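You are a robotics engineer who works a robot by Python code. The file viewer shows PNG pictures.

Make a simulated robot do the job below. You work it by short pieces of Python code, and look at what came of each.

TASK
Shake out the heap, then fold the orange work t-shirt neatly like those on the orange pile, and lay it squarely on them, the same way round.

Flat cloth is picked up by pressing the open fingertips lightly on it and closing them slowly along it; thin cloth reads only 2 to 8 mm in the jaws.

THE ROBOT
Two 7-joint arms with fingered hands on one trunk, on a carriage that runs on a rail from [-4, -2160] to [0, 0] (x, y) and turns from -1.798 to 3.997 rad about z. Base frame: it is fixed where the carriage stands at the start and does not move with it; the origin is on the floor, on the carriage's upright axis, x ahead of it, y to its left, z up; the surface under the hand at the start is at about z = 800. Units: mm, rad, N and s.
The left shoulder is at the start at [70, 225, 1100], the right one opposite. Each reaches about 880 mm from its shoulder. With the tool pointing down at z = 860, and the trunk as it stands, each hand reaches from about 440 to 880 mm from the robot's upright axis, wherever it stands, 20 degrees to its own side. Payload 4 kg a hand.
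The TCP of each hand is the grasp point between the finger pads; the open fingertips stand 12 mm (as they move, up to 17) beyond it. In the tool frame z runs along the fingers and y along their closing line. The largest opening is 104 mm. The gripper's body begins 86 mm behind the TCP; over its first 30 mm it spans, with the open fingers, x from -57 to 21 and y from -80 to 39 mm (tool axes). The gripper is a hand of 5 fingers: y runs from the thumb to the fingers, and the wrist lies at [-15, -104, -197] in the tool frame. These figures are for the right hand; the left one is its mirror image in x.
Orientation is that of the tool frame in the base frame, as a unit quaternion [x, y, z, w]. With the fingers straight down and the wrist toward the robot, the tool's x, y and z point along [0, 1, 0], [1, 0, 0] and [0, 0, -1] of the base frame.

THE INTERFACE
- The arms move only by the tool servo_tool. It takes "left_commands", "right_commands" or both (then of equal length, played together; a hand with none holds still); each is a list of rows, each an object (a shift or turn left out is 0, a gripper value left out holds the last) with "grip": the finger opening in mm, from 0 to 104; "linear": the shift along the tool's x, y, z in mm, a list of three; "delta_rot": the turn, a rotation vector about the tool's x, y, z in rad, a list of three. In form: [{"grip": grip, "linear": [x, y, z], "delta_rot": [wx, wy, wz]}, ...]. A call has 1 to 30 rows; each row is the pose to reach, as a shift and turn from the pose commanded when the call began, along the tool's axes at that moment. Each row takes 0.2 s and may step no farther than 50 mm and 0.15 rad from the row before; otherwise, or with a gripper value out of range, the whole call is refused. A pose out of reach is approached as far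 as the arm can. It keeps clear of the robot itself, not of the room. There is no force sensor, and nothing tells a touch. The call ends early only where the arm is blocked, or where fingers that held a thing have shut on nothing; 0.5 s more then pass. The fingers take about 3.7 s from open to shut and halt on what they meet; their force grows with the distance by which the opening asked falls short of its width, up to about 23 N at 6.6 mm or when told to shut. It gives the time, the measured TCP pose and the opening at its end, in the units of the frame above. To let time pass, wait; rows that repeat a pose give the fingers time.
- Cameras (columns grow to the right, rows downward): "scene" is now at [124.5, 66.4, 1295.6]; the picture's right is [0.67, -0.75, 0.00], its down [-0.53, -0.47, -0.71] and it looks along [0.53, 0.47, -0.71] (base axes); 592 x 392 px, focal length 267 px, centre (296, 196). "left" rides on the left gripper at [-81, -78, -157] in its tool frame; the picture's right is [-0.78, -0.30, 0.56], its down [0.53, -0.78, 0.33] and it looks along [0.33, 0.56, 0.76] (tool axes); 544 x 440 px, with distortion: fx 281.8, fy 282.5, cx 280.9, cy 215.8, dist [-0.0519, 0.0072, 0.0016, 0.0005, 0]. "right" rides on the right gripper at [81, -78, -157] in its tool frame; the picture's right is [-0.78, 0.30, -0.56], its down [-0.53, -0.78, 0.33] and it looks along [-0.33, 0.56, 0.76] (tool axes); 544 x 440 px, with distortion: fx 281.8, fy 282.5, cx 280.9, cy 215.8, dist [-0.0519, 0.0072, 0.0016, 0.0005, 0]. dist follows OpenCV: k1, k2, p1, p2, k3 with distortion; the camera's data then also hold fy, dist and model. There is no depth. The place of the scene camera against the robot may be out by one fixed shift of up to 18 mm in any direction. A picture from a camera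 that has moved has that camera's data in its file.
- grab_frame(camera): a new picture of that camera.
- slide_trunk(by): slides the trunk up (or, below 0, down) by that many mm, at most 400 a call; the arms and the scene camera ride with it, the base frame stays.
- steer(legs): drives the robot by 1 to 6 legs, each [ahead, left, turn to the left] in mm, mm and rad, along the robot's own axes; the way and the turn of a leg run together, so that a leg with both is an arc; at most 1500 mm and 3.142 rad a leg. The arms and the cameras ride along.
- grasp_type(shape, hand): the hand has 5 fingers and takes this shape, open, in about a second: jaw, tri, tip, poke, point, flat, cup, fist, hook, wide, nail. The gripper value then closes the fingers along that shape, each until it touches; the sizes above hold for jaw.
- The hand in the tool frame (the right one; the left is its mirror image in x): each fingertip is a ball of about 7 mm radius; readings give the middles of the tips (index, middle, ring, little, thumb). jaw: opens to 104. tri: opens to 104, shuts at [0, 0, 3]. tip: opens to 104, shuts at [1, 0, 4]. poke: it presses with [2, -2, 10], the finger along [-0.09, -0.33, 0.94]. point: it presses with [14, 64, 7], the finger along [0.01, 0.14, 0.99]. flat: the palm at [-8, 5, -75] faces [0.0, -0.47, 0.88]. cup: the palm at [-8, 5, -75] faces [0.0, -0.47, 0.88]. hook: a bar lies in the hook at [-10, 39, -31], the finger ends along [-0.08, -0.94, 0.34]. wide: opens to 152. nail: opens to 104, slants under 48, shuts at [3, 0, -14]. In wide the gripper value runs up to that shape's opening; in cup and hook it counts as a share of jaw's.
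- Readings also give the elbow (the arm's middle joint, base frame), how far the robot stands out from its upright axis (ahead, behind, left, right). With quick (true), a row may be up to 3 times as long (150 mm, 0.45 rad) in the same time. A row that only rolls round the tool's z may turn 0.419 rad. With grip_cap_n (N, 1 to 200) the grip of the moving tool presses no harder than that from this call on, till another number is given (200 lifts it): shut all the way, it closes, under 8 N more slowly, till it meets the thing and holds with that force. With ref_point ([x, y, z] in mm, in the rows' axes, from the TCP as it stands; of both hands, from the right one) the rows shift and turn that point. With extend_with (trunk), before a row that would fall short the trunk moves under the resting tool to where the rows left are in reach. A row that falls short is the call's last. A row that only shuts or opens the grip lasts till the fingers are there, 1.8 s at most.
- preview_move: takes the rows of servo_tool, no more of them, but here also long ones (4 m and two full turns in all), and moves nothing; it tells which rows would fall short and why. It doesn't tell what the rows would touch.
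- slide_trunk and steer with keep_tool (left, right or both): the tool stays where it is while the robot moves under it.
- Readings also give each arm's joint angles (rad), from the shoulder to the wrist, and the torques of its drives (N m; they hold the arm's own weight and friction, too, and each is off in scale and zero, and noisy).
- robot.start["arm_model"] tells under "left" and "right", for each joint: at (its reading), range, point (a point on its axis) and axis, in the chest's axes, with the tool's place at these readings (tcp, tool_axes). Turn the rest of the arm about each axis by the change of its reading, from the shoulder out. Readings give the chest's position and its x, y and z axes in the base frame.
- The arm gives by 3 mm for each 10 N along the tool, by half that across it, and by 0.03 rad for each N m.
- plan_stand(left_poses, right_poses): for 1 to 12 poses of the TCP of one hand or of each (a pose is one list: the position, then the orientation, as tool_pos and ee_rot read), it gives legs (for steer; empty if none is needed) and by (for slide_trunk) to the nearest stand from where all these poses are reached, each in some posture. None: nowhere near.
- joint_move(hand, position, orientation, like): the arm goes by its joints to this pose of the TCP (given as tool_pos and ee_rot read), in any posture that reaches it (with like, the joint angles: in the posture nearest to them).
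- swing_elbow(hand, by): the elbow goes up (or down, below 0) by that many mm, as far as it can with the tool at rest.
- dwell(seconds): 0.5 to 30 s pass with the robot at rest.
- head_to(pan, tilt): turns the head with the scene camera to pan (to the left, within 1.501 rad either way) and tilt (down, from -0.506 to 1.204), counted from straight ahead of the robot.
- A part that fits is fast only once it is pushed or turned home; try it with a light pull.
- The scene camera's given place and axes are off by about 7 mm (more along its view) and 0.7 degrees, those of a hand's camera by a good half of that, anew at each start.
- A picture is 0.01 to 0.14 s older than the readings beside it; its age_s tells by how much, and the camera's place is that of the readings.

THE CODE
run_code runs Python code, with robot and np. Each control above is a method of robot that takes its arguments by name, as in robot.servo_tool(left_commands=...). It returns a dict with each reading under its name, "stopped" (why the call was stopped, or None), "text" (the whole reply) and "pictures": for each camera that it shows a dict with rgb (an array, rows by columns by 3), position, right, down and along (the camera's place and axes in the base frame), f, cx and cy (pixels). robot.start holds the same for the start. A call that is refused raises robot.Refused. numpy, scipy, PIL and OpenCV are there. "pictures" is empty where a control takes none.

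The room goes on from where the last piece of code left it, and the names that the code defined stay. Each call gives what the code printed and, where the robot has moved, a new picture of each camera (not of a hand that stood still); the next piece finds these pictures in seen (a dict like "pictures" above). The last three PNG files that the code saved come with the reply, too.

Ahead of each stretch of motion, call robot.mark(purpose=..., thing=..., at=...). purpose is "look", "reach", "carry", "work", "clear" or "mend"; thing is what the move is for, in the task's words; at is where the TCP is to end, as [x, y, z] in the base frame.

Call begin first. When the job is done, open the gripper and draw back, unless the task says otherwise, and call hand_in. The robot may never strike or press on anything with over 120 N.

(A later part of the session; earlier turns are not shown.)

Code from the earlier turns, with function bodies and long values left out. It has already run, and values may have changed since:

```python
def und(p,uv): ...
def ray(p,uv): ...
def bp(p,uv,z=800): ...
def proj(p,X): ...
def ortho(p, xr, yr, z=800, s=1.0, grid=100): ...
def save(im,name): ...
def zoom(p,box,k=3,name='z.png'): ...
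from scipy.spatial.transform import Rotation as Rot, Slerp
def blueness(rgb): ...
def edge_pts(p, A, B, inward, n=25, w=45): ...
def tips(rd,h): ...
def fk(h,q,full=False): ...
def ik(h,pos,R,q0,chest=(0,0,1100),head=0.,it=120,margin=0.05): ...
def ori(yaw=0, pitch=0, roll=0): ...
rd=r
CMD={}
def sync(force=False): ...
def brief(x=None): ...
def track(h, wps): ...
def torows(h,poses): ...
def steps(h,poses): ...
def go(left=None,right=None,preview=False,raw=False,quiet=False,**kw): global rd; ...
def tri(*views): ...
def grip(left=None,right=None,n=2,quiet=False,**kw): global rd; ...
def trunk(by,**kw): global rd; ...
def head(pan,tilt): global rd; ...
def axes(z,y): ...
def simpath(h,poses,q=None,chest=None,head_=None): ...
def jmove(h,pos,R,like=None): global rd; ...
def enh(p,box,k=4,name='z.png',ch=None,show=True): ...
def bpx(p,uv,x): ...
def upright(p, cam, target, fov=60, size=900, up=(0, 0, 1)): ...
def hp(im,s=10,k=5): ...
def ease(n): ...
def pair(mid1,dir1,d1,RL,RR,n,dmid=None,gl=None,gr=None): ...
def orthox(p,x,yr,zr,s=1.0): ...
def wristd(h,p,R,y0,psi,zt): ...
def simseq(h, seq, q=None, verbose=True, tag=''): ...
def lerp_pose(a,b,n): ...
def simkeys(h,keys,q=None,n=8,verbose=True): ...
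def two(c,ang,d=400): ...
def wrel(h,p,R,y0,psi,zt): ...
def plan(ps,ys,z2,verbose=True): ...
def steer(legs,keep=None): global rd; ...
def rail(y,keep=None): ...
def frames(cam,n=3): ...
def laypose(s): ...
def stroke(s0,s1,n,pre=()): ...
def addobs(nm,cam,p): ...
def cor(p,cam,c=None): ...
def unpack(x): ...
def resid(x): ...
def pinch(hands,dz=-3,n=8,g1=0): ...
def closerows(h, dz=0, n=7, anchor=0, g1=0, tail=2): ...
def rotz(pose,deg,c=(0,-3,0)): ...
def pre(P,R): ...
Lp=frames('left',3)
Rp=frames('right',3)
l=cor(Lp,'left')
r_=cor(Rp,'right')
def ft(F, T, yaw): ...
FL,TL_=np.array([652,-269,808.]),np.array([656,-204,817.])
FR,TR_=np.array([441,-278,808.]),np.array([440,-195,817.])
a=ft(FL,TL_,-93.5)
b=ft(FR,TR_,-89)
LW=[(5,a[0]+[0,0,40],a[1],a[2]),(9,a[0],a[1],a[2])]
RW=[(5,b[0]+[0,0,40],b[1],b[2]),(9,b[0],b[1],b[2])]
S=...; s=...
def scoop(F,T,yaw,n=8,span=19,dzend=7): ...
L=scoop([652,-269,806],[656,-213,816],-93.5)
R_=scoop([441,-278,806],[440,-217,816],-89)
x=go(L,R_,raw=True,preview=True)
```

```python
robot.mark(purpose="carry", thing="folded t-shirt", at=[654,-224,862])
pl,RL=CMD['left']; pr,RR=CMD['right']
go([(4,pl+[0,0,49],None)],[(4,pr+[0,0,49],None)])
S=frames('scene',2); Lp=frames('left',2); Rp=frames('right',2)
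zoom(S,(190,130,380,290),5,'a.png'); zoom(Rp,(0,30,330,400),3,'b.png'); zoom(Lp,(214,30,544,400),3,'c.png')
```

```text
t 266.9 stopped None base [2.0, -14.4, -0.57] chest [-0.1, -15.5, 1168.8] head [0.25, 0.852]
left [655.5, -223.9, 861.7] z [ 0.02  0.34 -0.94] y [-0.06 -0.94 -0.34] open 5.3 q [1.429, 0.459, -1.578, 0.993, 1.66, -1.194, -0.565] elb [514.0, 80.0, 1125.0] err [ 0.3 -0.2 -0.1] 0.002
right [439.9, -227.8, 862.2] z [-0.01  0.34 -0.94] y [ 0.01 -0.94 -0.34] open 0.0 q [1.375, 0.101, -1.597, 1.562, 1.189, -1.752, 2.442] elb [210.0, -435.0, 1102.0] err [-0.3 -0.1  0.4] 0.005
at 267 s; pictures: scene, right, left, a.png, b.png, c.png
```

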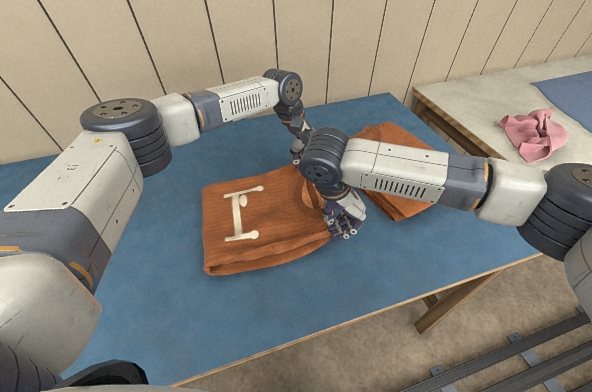

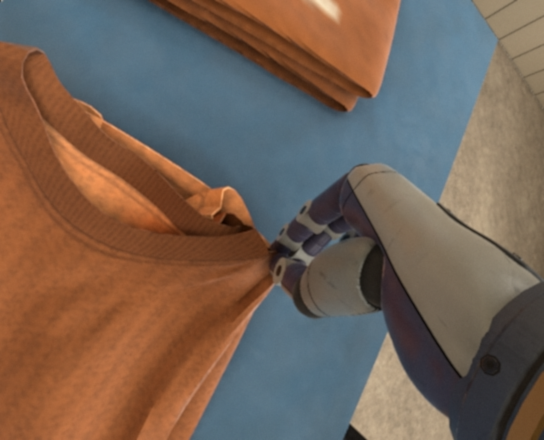

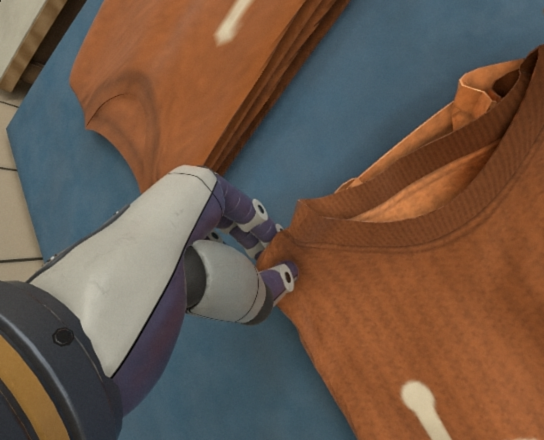

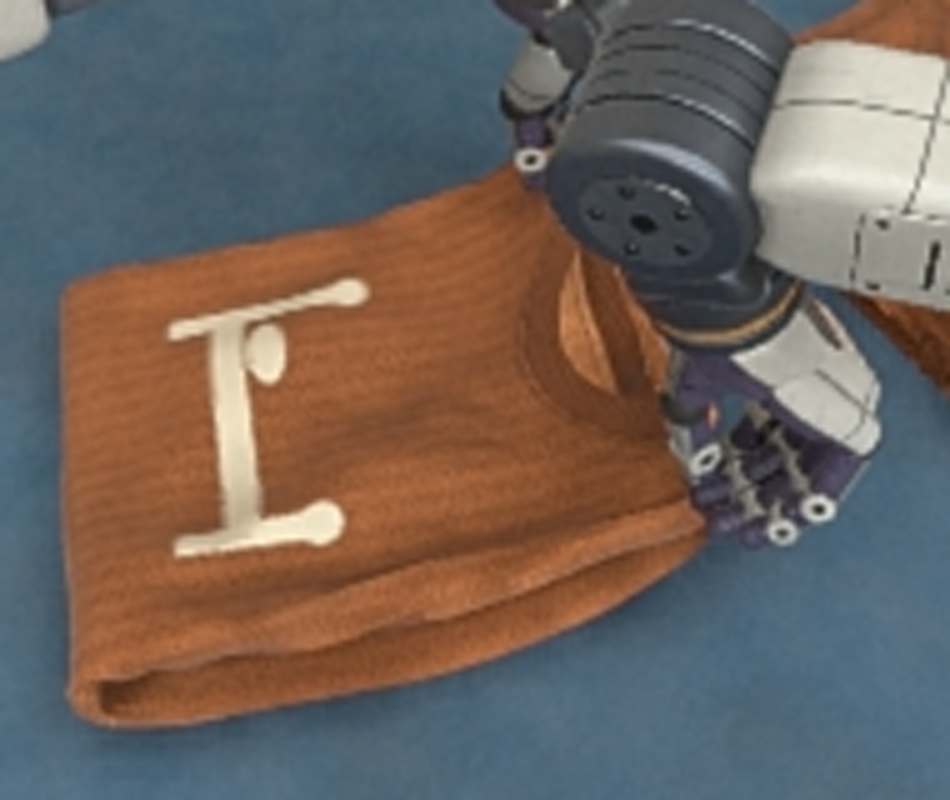

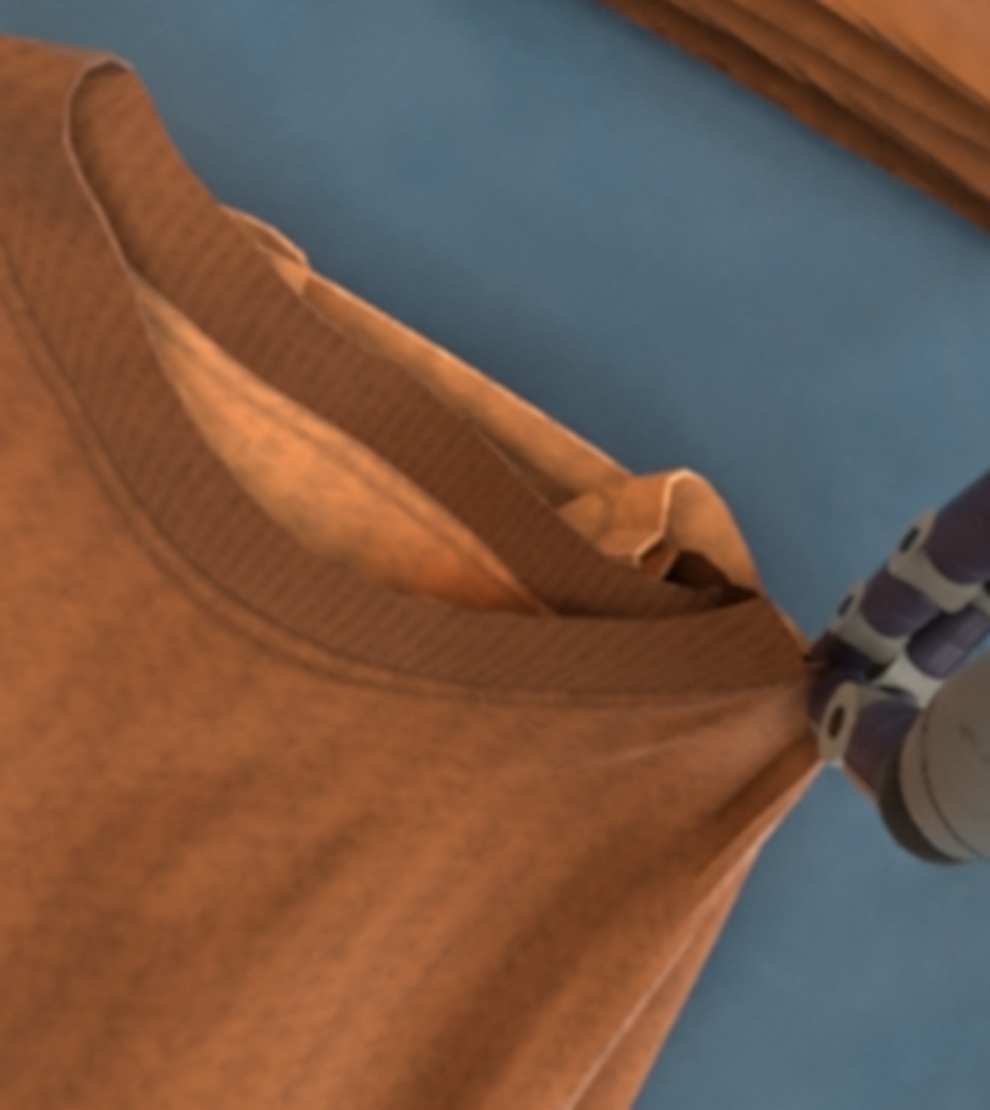

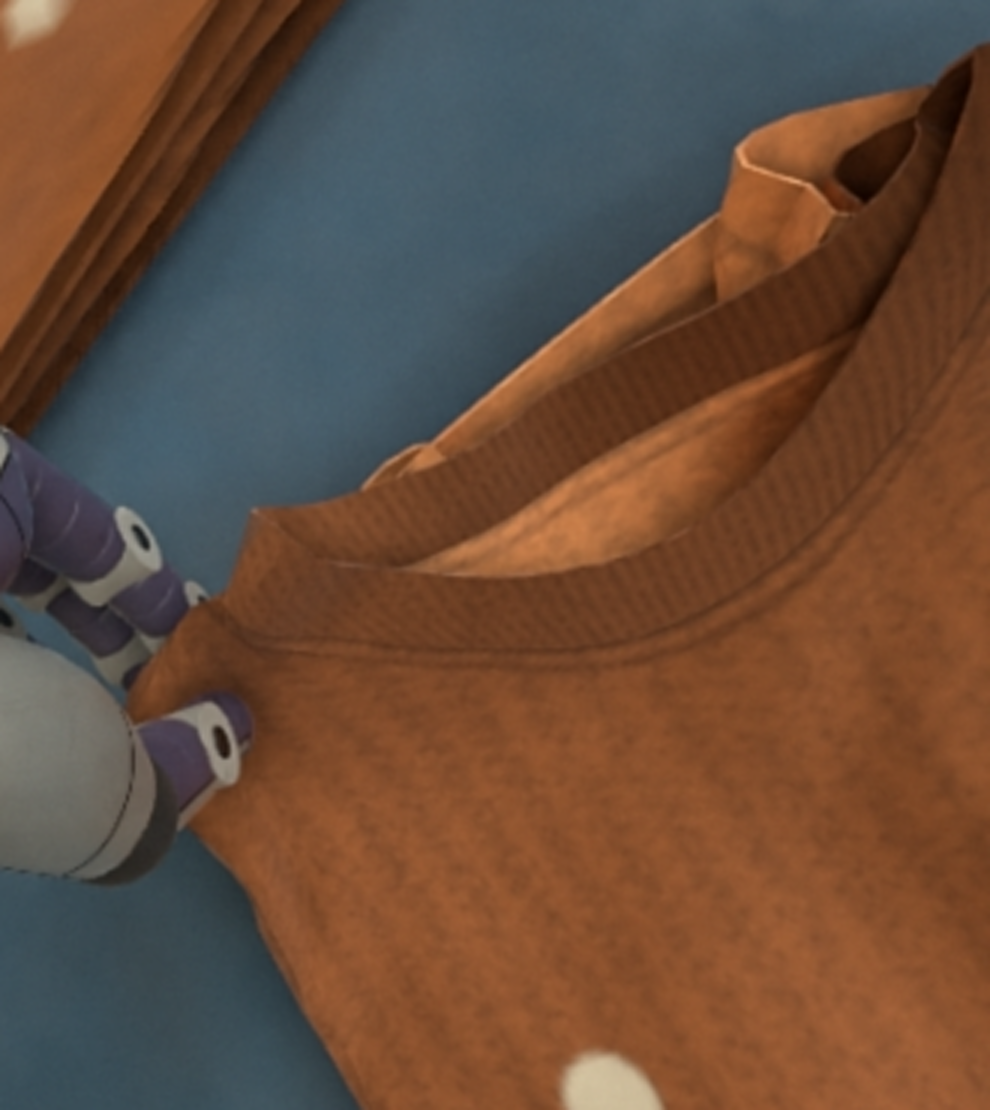

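```python
print(rd['left_fingertips'],rd['right_fingertips'])
robot.mark(purpose="carry", thing="folded t-shirt", at=[655,-224,1130])
trunk(130)
print(rd['left_fingertips'],rd['right_fingertips'])
S=frames('scene',2); Lp=frames('left',2); Rp=frames('right',2)
zoom(S,(190,130,400,340),4,'a.png'); zoom(Rp,(0,30,330,400),3,'b.png'); zoom(Lp,(214,30,544,400),3,'c.png')
```

```text
[[-4.0, 11.9, 5.3], [10.3, 9.0, 3.5], [28.2, 4.2, 0.8], [42.9, 7.6, -11.4], [-1.8, -2.6, -0.2]] [[5.1, 14.2, 7.0], [-9.5, 1.4, 0.8], [-26.0, 0.7, 0.8], [-43.4, 2.6, -12.2], [-1.4, 2.2, -1.8]]
t 269.6 stopped None base [2.0, -14.4, -0.57] chest [0.5, -15.7, 1298.6] head [0.25, 0.852]
left [655.8, -223.7, 990.0] z [ 0.02  0.34 -0.94] y [-0.06 -0.94 -0.34] open 5.3 q [1.435, 0.461, -1.593, 0.993, 1.674, -1.185, -0.565] elb [514.0, 80.0, 1256.0] err [0. 0. 0.] 0.0
right [440.4, -228.3, 991.1] z [-0.01  0.34 -0.94] y [ 0.01 -0.94 -0.34] open 0.0 q [1.386, 0.101, -1.611, 1.562, 1.199, -1.74, 2.445] elb [211.0, -436.0, 1235.0] err [0. 0. 0.] 0.0
[[-4.0, 11.9, 5.3], [10.3, 9.0, 3.5], [28.2, 4.2, 0.8], [42.9, 7.6, -11.4], [-1.8, -2.6, -0.2]] [[2.1, 13.7, 6.2], [-9.5, 1.4, 0.8], [-26.0, 0.7, 0.8], [-43.4, 2.6, -12.2], [0.3, 3.3, -1.3]]
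at 270 s; pictures: scene, right, left, a.png, b.png, c.png
```

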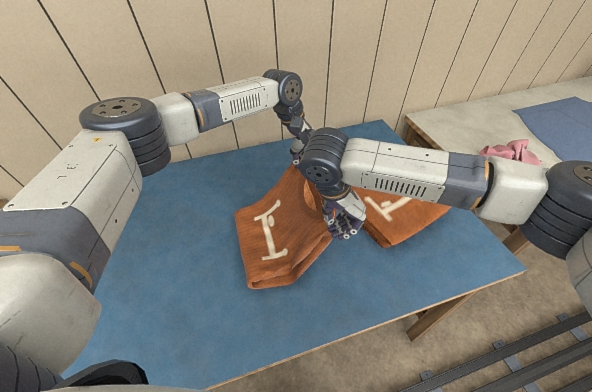

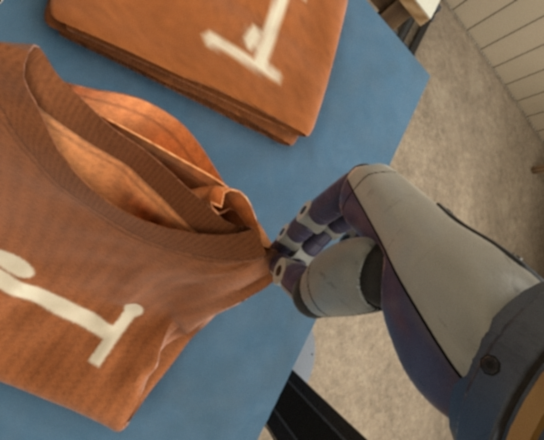

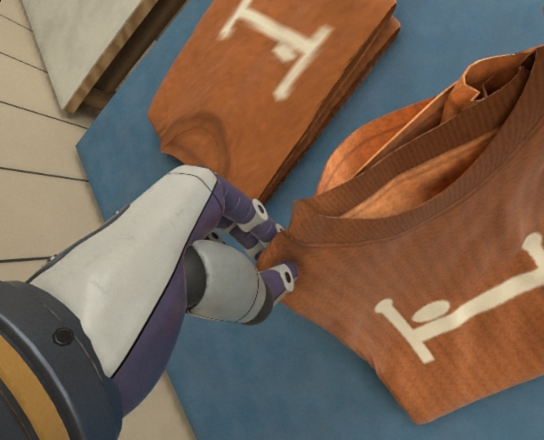

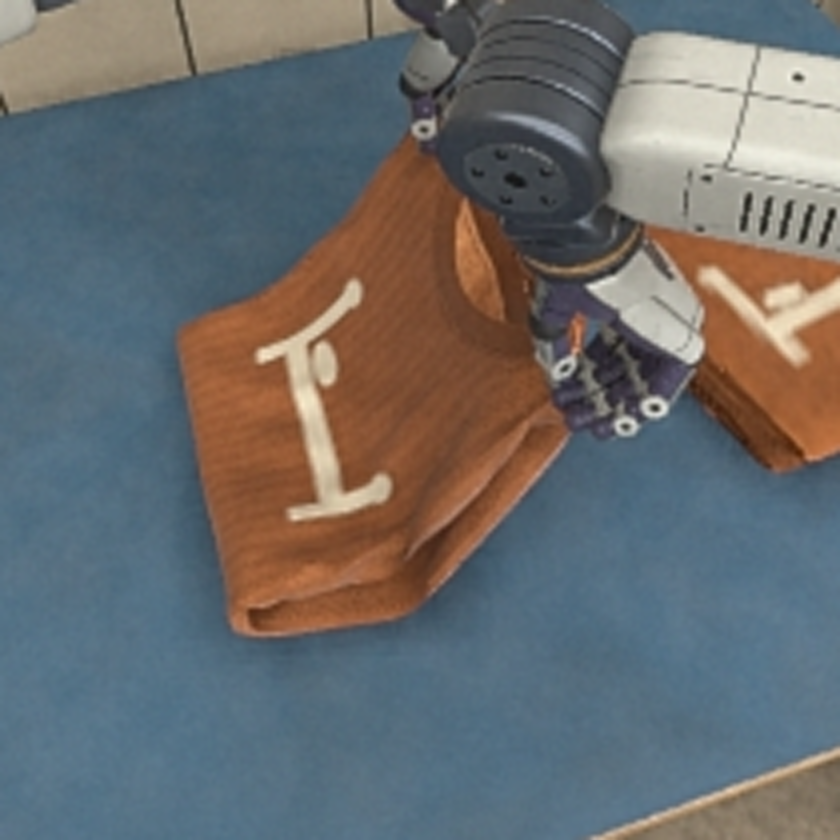

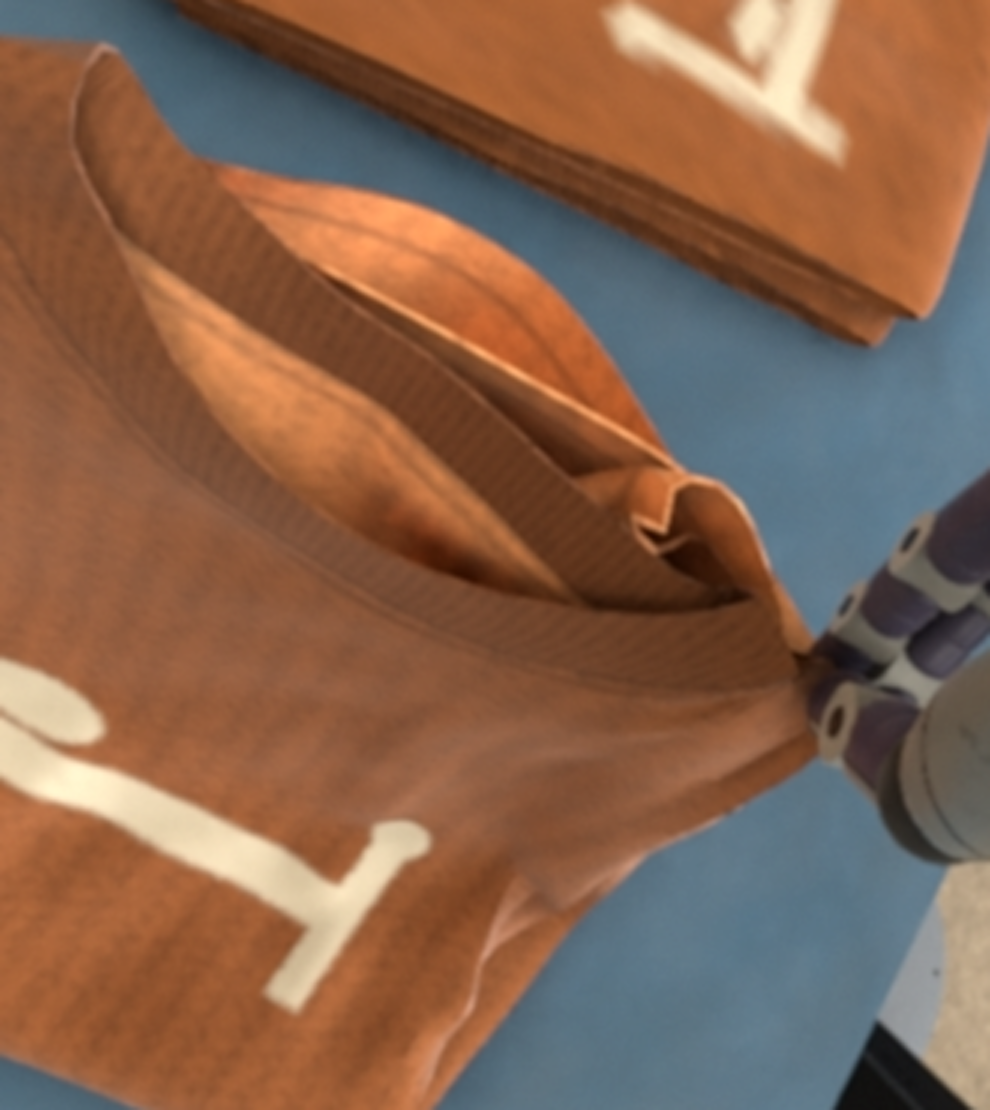

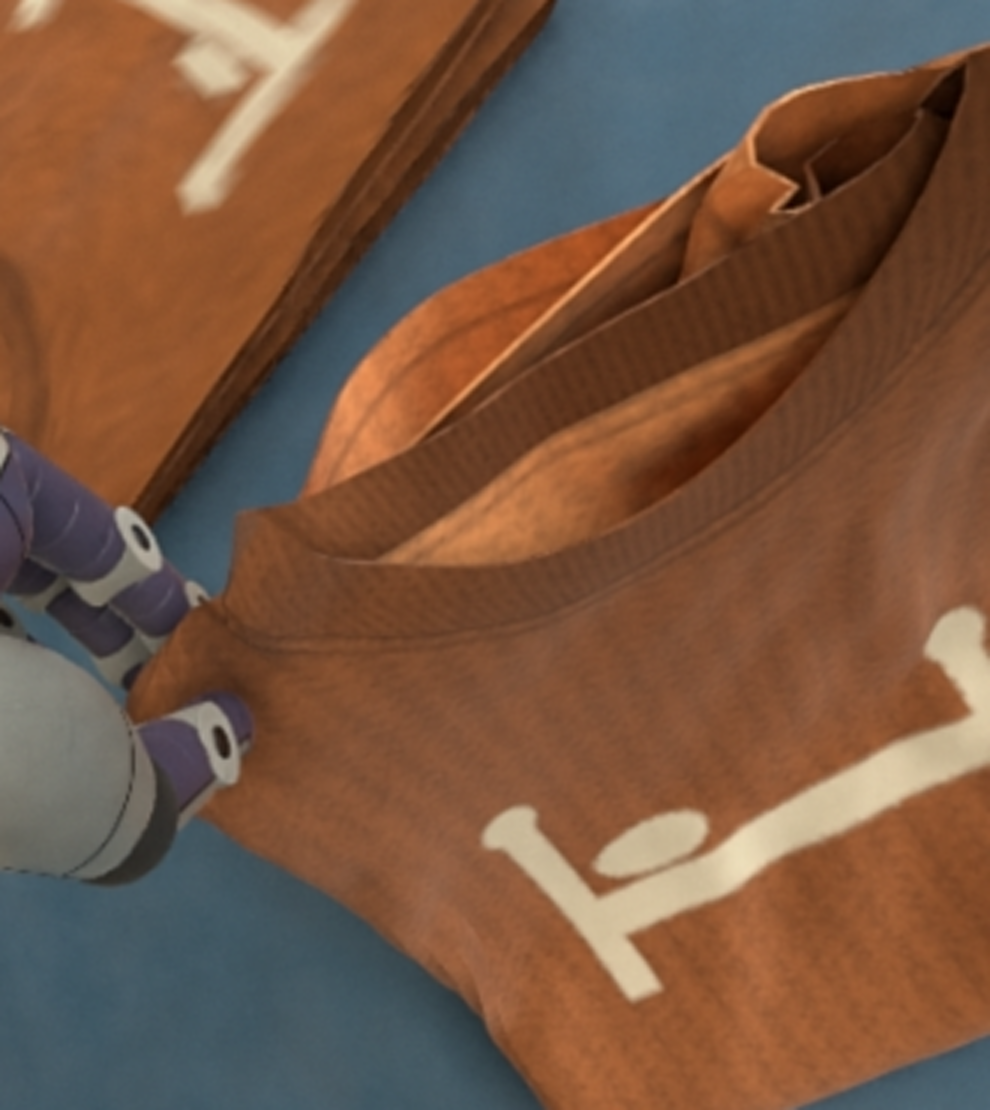

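```python
ang=14.7; U=np.array([np.cos(np.radians(ang)),np.sin(np.radians(ang)),0]); V=np.array([-U[1],U[0],0]); NE=np.array([454,-553,0.])
DD=np.linalg.norm(CMD['left'][0]-CMD['right'][0]); print(DD)
psi0=np.degrees(rd['robot x, y, heading'][2]); Z=Rot.from_euler('z',psi0,degrees=True); yb=rd['chest position'][1]
mid=Z.apply([462,0,1170])+[0,yb,0]
L,R_=pair(mid,Z.apply([0,1,0]),DD,ori(psi0-4,-5),ori(psi0+4,-5),16)
# rise first, so that the fold end leaves the table before it is swung round
for T in (L,R_):
    z0=990
    for i,(p,R,g) in enumerate(T):
        k=min(1,(i+1)/10); p[2]=z0+(1170-z0)*(3*k*k-2*k**3)
ql=simpath('left',L); qr=simpath('right',R_)
def onpile(u,z,pit,v=0): 
    c=NE+U*u+V*v+[0,0,z]; return (c+V*DD/2,ori(ang-4,pit)),(c-V*DD/2,ori(ang+4,pit))
for zt in (1298,1250):
  for i,(h,q) in enumerate((('left',ql),('right',qr))):
    b=(-672,ang,zt); simkeys(h,[(*onpile(-7,1170,-5)[i],(-672,ang,1298)),(*onpile(0,1120,-5)[i],b),(*onpile(287,860,-8)[i],b),(*onpile(310,880,-8)[i],b)],q)
x=go(L,R_,raw=True,preview=True)
```

```text
215.45192039060592
left worst 0.6 q [ 1.84  0.76 -1.6   2.22  1.27 -1.48  1.41] elbow [ 511.  185. 1368.]
right worst 0.7 q [ 1.69  0.75 -1.43  2.22  1.22 -1.59  1.38] elbow [  38. -566. 1333.]
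1 left worst 0.1 margins [1.14 1.16 0.89 0.29 1.61 0.53 1.56] q [ 1.75  0.76 -1.67  2.22  1.13 -1.42  1.45] elb [ 204. -160. 1343.]
2 left worst 0.7 margins [1.28 0.39 0.78 0.24 1.48 0.67 1.62] q [ 1.23 -0.02 -1.66  0.27  1.38 -0.73  0.34] elb [ 326. -380. 1181.]
3 left worst 90.2 margins [1.71 0.24 0.86 0.03 1.34 1.27 2.72] q [ 1.26 -0.04 -1.7   0.21  1.48 -0.73  0.28] elb [ 333. -431. 1190.]
1 right worst 0.1 margins [1.29 1.16 1.06 0.29 1.65 0.42 1.61] q [ 1.6   0.76 -1.51  2.22  1.09 -1.52  1.39] elb [  432. -1018.  1307.]
2 right worst 0.7 margins [1.43 0.39 0.93 0.24 1.61 0.57 1.67] q [ 1.21 -0.02 -1.53  0.27  1.26 -0.75  0.33] elb [ 426. -767. 1178.]
3 right worst 82.8 margins [1.72 0.24 0.96 0.03 1.44 1.26 2.71] q [ 1.25 -0.03 -1.61  0.22  1.37 -0.75  0.29] elb [ 410. -719. 1192.]
1 left worst 0.0 margins [1.13 1.16 0.96 0.3  1.59 0.53 1.59] q [ 1.84  0.75 -1.6   2.2   1.27 -1.47  1.39] elb [ 199. -161. 1318.]
2 left worst 0.3 margins [1.2  0.52 0.81 0.42 1.56 0.61 1.66] q [ 1.32  0.12 -1.69  0.57  1.3  -0.82  0.53] elb [ 323. -332. 1162.]
3 left worst 0.8 margins [1.64 0.34 0.88 0.14 1.44 1.17 2.5 ] q [ 1.33 -0.06 -1.6   0.18  1.42 -0.83  0.23] elb [ 338. -393. 1167.]
1 right worst 0.0 margins [1.28 1.15 1.13 0.3  1.64 0.42 1.63] q [ 1.69  0.75 -1.44  2.2   1.22 -1.58  1.36] elb [  432. -1016.  1283.]
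2 right worst 0.3 margins [1.35 0.53 0.97 0.42 1.68 0.51 1.71] q [ 1.28  0.12 -1.55  0.57  1.18 -0.86  0.51] elb [ 445. -811. 1153.]
3 right worst 0.8 margins [1.65 0.34 1.02 0.14 1.57 1.15 2.51] q [ 1.31 -0.06 -1.47  0.18  1.29 -0.84  0.23] elb [ 431. -749. 1166.]
left max step [30.6    0.081]
right max step [30.092  0.086]
every row is in reach
left fingertips at the last pose, as now bent (base frame): [[453.0, -185.0, 1165.0], [459.0, -172.0, 1167.0], [466.0, -155.0, 1170.0], [478.0, -145.0, 1183.0], [443.0, -176.0, 1171.0]]
right fingertips at the last pose, as now bent (base frame): [[343.0, -361.0, 1163.0], [327.0, -365.0, 1169.0], [318.0, -380.0, 1169.0], [314.0, -396.0, 1182.0], [333.0, -358.0, 1171.0]]
at 270 s; pictures: scene
```

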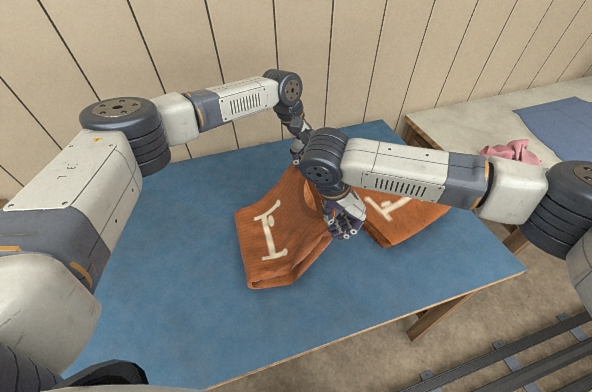

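```python
robot.mark(purpose="carry", thing="folded t-shirt to the orange pile", at=[704,-376,860])
go(L,R_,raw=True)
print(rd['left_fingertips'],rd['right_fingertips'])
head(0.0,0.9)
```

```text
t 274.4 stopped None base [2.0, -14.4, -0.57] chest [0.2, -15.6, 1297.9] head [0.25, 0.852]
left [446.2, -175.2, 1171.0] z [-0.07  0.05 -1.  ] y [ 0.8  -0.6  -0.09] open 1.6 q [1.836, 0.754, -1.585, 2.218, 1.272, -1.496, 1.41] elb [511.0, 183.0, 1366.0] err [-0.9 -0.9  1. ] 0.003
right [330.4, -356.3, 1170.1] z [-0.07  0.04 -1.  ] y [ 0.88 -0.47 -0.09] open 0.0 q [1.717, 0.761, -1.459, 2.22, 1.236, -1.567, 1.375] elb [34.9, -567.0, 1338.0] err [-0.4 -0.6  0.1] 0.006
[[-5.2, 10.6, 5.0], [10.8, 6.4, 1.6], [28.2, 2.8, 1.6], [42.4, 5.2, -12.4], [0.6, -0.2, 0.6]] [[2.2, 15.1, 5.5], [-9.5, -0.1, 1.7], [-26.0, 0.7, 0.8], [-43.4, 2.6, -12.2], [0.3, 3.3, -1.3]]
at 276 s; pictures: scene, right, left
```

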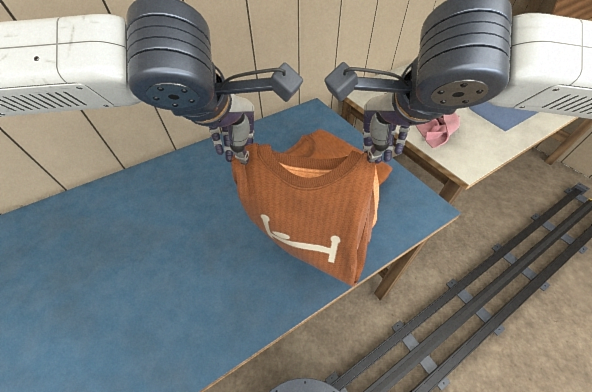

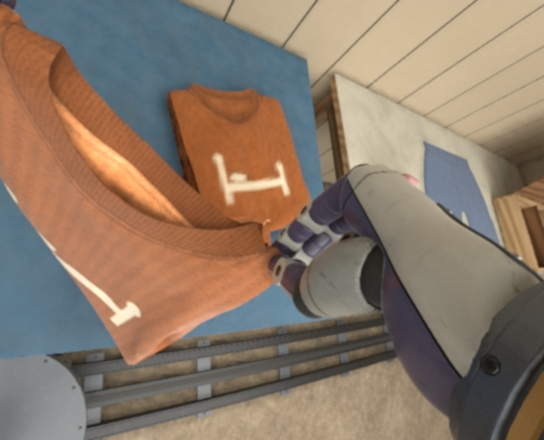

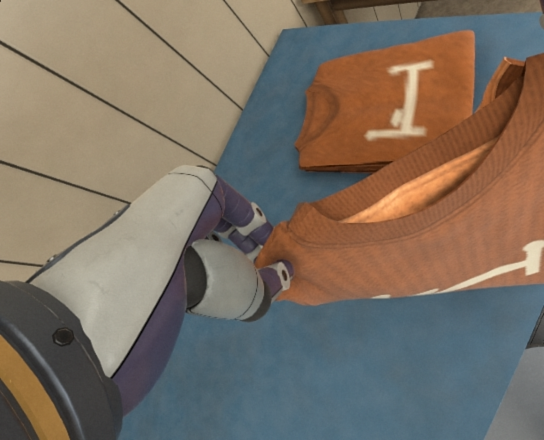

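```python
S=frames('scene',3); Lp=frames('left',2); Rp=frames('right',2)
zoom(S,(215,120,410,300),5,'a.png'); zoom(Rp,(0,0,330,400),3,'b.png'); zoom(Lp,(214,30,544,330),3,'c.png')
s=cor(S,'scene'); r_=cor(Rp,'right'); l=cor(Lp,'left')
print(tri((s,(353,285)),(r_,(132,363))),tri((s,(335,240)),(r_,(134,308))))
```

```text
(array([ 238.6, -296.8,  881.7]), [3.0, 3.0]) (array([ 309.7, -285.9,  991.9]), [2.6, 2.6])
at 276 s; pictures: a.png, b.png, c.png
```

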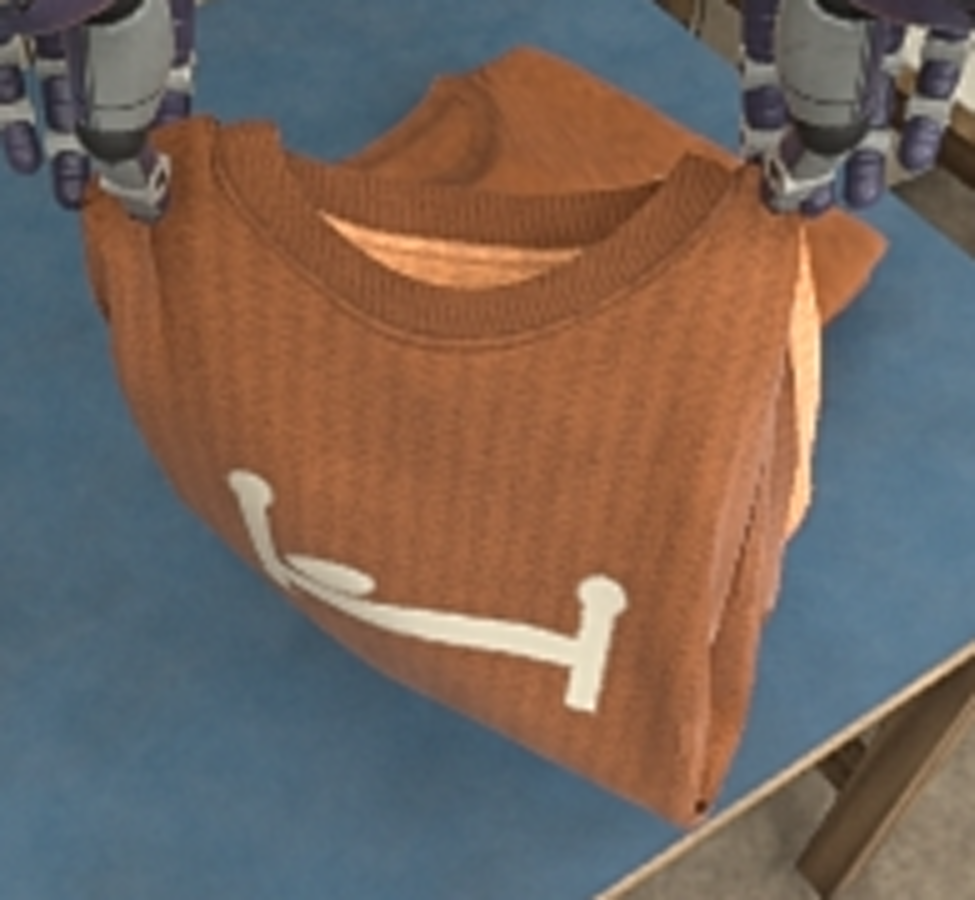

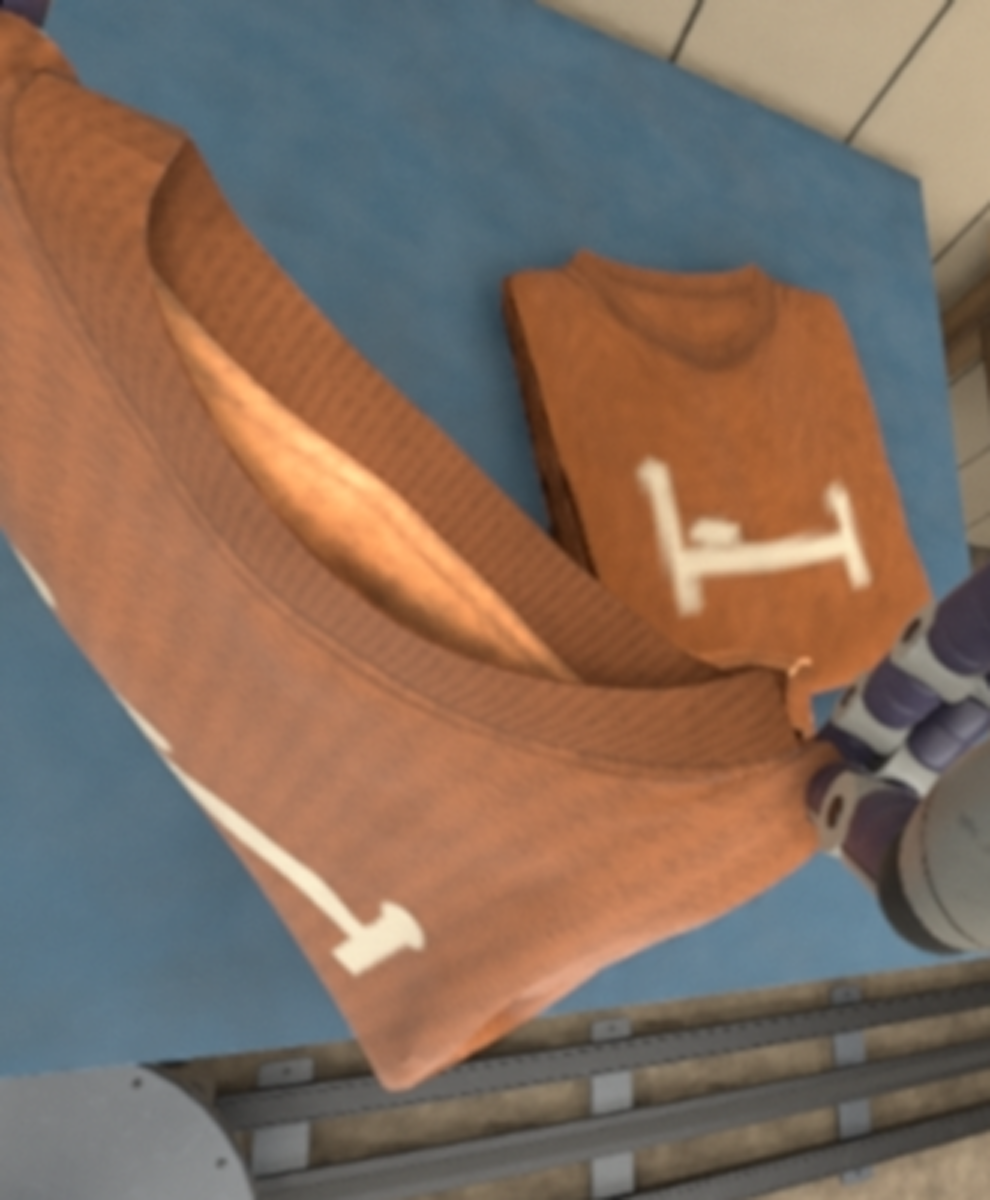

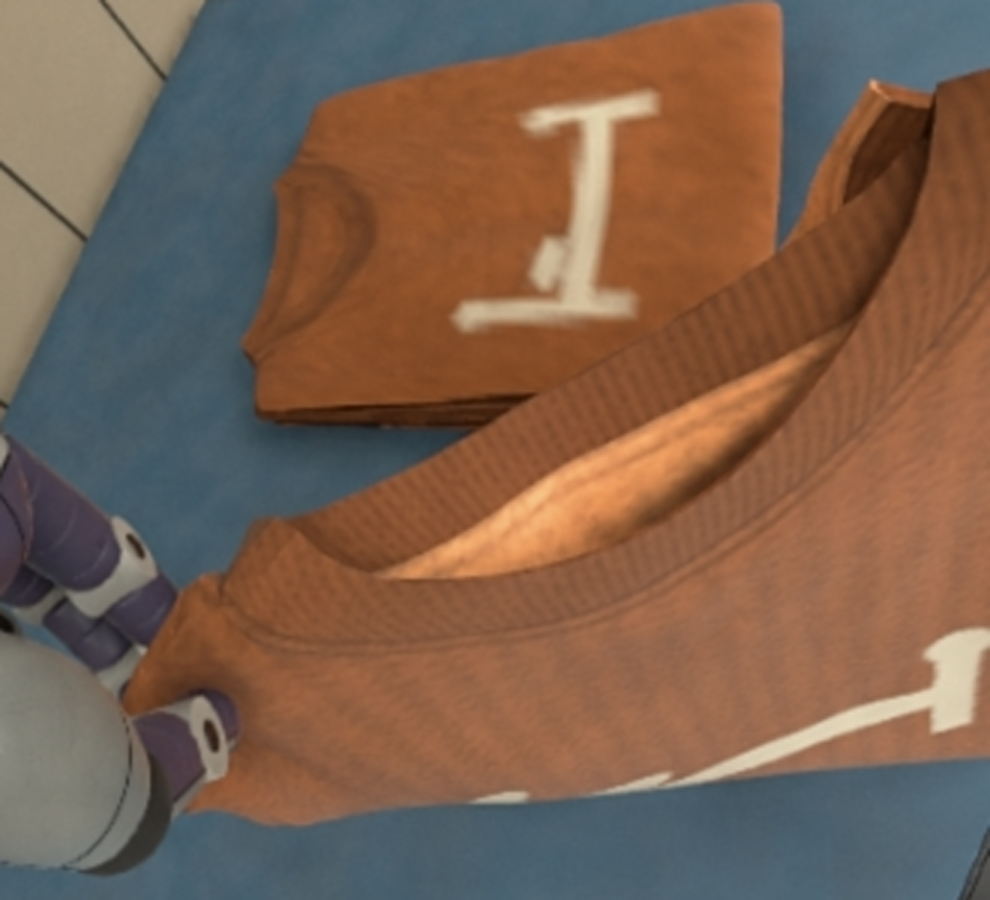

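```python
robot.mark(purpose="mend", thing="lay the t-shirt down again, hem half on top", at=[420,210,1270])
trunk(100)
steer([[0,0,np.radians(14.7)-rd['robot x, y, heading'][2]]])
S=frames('scene',3); Lp=frames('left',2); Rp=frames('right',2)
zoom(S,(200,120,410,320),5,'a.png')
print(rd['left_fingertips'],rd['right_fingertips'])
```

```text
t 277.8 stopped None base [2.0, -14.4, -0.57] chest [0.5, -15.9, 1399.0] head [0.002, 0.899]
left [445.8, -176.0, 1270.7] z [-0.07  0.05 -1.  ] y [ 0.8  -0.6  -0.09] open 1.4 q [1.829, 0.75, -1.581, 2.218, 1.267, -1.499, 1.412] elb [511.0, 182.0, 1466.0] err [0. 0. 0.] 0.0
right [330.7, -356.5, 1269.0] z [-0.07  0.04 -1.  ] y [ 0.88 -0.47 -0.09] open 0.0 q [1.714, 0.761, -1.463, 2.222, 1.23, -1.564, 1.377] elb [35.0, -567.0, 1438.0] err [0. 0. 0.] 0.0
t 280.2 stopped None base [-2.8, -19.2, 0.252] chest [-0.1, -14.7, 1399.0] head [0.002, 0.899]
left [419.8, 203.6, 1271.2] z [-0.08 -0.01 -1.  ] y [ 0.98  0.18 -0.08] open 1.2 q [1.829, 0.752, -1.58, 2.22, 1.267, -1.497, 1.412] elb [202.0, 494.0, 1466.0] err [0. 0. 0.] 0.0
right [474.4, -3.6, 1270.0] z [-0.08 -0.03 -1.  ] y [ 0.94  0.32 -0.09] open 0.0 q [1.716, 0.761, -1.461, 2.22, 1.232, -1.566, 1.375] elb [428.0, -364.0, 1439.0] err [0. 0. 0.] 0.0
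[[-1.9, 11.6, 5.4], [12.2, 6.1, 3.1], [28.2, 2.8, 1.6], [42.2, 3.9, -11.7], [-0.7, 0.0, -0.2]] [[0.9, 14.9, 5.3], [-9.3, 0.3, 0.8], [-26.0, 0.7, 0.8], [-43.4, 2.6, -12.2], [1.0, 3.0, -1.6]]
at 281 s; pictures: scene, right, left, a.png
```

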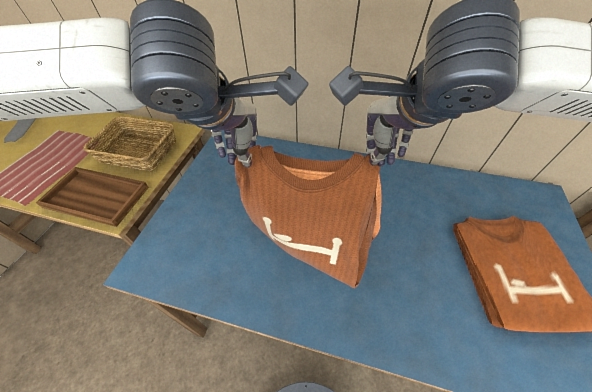

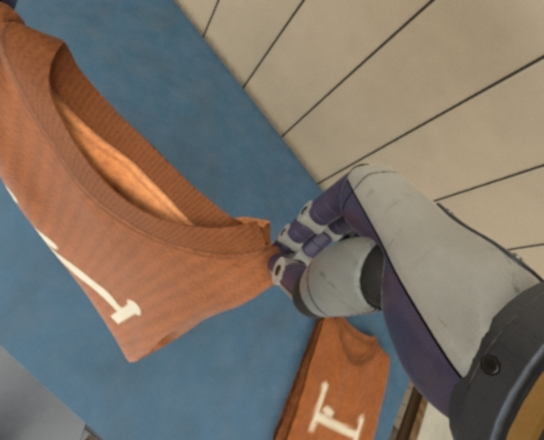

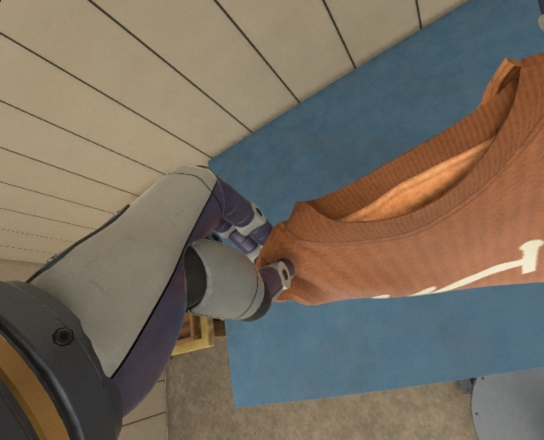

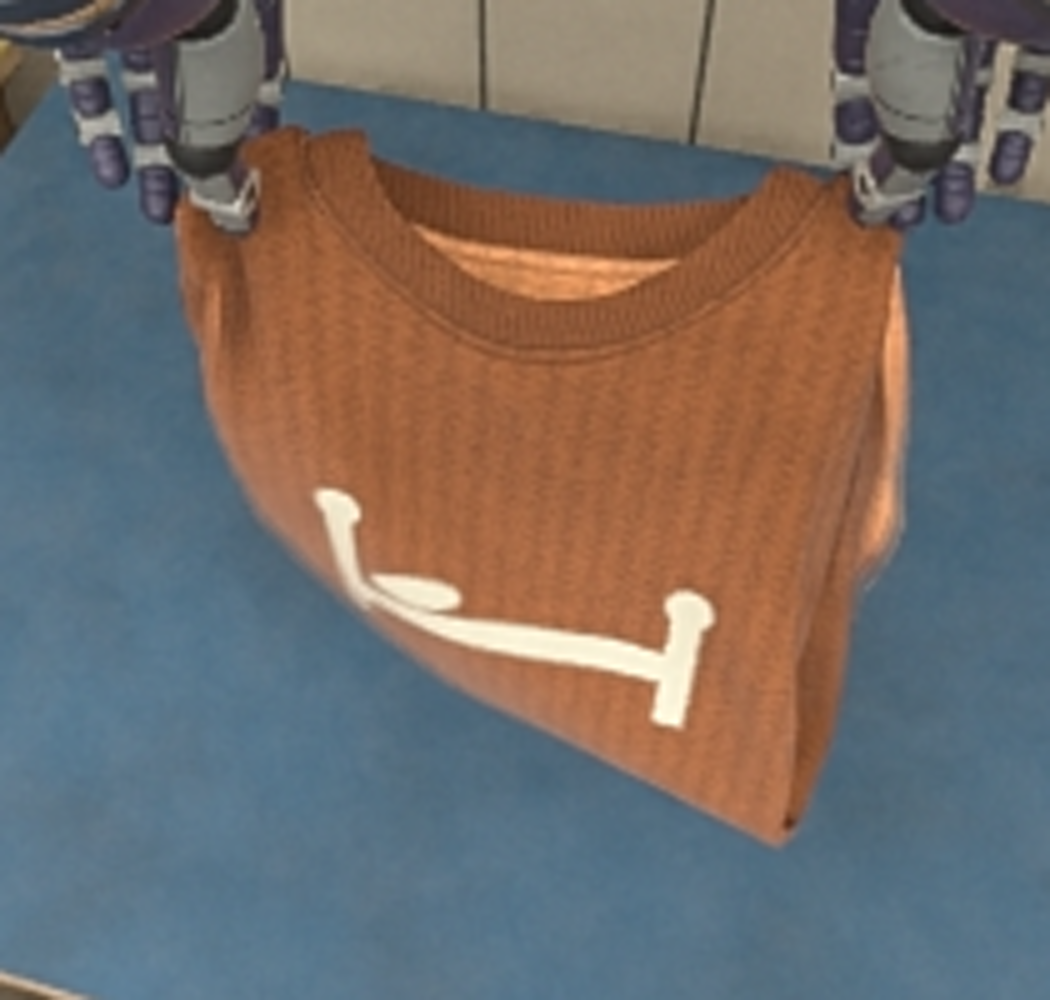

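```python
psi0=np.degrees(rd['robot x, y, heading'][2]); ps=45; yb=-15
Z=Rot.from_euler('z',psi0-ps,degrees=True)
c1=np.array([555,405,1240.]); 
L,R_=pair(Z.apply(c1-[0,yb,0])+[0,yb,0],Z.apply([-1,0,0]),DD,Z*ori(76,5),Z*ori(86,5),10)
for i,(h,T) in enumerate((('left',L),('right',R_))):
    q=simpath(h,T); sg=-1 if h=='left' else 1; yw=76 if h=='left' else 86
    P=lambda y,z,p:(np.array([555+sg*DD/2,y,z]),ori(yw,p))
    simkeys(h,[(*P(405,1240,5),(yb,ps,1399)),(*P(290,1040,12),(yb,ps,1399)),(*P(290,860,12),(yb,ps,1219)),(*P(285,826,20),(yb,ps,1219))],q)
x=go(L,R_,raw=True,preview=True)
```

```text
left worst 0.7 q [ 1.75  0.09 -1.71  1.44  1.06 -1.69  1.86] elbow [ 334.  315. 1455.]
1 left worst 0.0 margins [1.26 0.18 0.58 1.04 1.83 0.31 0.75] q [ 1.41 -0.22 -1.99  1.34  0.8  -1.69  2.25] elb [ 183.  356. 1338.]
2 left worst 0.0 margins [1.56 0.18 0.58 1.18 2.06 0.31 0.75] q [ 1.41 -0.22 -1.99  1.34  0.8  -1.69  2.25] elb [ 183.  356. 1158.]
3 left worst 0.3 margins [1.57 0.09 0.46 1.19 2.07 0.28 0.68] q [ 1.32 -0.31 -2.11  1.23  0.71 -1.72  2.32] elb [ 193.  324. 1132.]
right worst 0.1 q [ 1.52  0.47 -1.34  0.87  1.66 -1.01 -0.39] elbow [ 460. -270. 1388.]
1 right worst 0.1 margins [1.5  0.94 1.23 0.93 1.12 1.05 2.39] q [ 1.06  0.81 -1.29  1.21  1.74 -0.58 -0.61] elb [ 529. -134. 1283.]
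2 right worst 0.1 margins [1.9  1.21 1.28 1.18 1.12 1.42 2.39] q [ 1.06  0.81 -1.29  1.21  1.74 -0.58 -0.61] elb [ 529. -134. 1103.]
3 right worst 0.6 margins [1.92 1.2  1.29 1.14 0.92 1.44 2.07] q [ 0.87  0.8  -1.13  1.17  1.94 -0.48 -0.94] elb [ 511. -148. 1064.]
left max step [25.649  0.08 ]
right max step [39.877  0.084]
every row is in reach
left fingertips at the last pose, as now bent (base frame): [[609.0, 126.0, 1235.0], [595.0, 132.0, 1237.0], [581.0, 141.0, 1239.0], [571.0, 150.0, 1252.0], [599.0, 119.0, 1239.0]]
right fingertips at the last pose, as now bent (base frame): [[792.0, 22.0, 1235.0], [793.0, 3.0, 1240.0], [807.0, -5.0, 1239.0], [821.0, -14.0, 1252.0], [785.0, 12.0, 1241.0]]
at 283 s; pictures: scene
```

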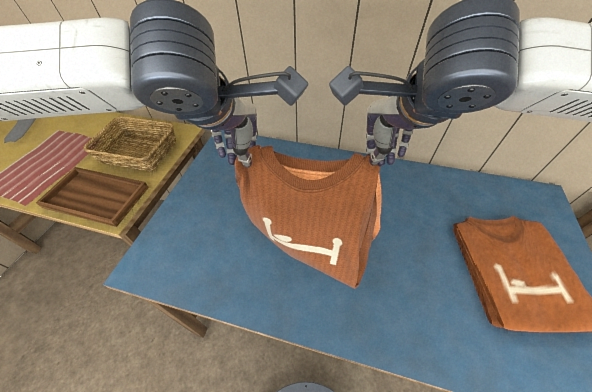

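```python
go(L,R_,raw=True,quiet=True)
steer([[0,0,np.radians(ps-psi0)]])
head(-0.3,0.9)
S=frames('scene',3); zoom(S,(120,100,340,320),4,'a.png')
```

```text
t 288.0 stopped None base [0.0, -15.3, 0.791] chest [-0.3, -14.6, 1399.3] head [0.002, 0.899]
left [445.7, 406.3, 1239.3] z [ 0.02  0.08 -1.  ] y [0.24 0.97 0.09] open 0.9 q [1.738, 0.087, -1.705, 1.436, 1.051, -1.698, 1.855] elb [119.0, 438.0, 1453.0] err [0. 0. 0.] 0.0
right [661.3, 407.6, 1239.8] z [ 0.01  0.09 -1.  ] y [0.06 0.99 0.09] open 0.0 q [1.504, 0.471, -1.295, 0.869, 1.63, -1.028, -0.396] elb [526.0, 1.0, 1384.0] err [0. 0. 0.] 0.0
at 290 s; pictures: scene, right, left, a.png
```

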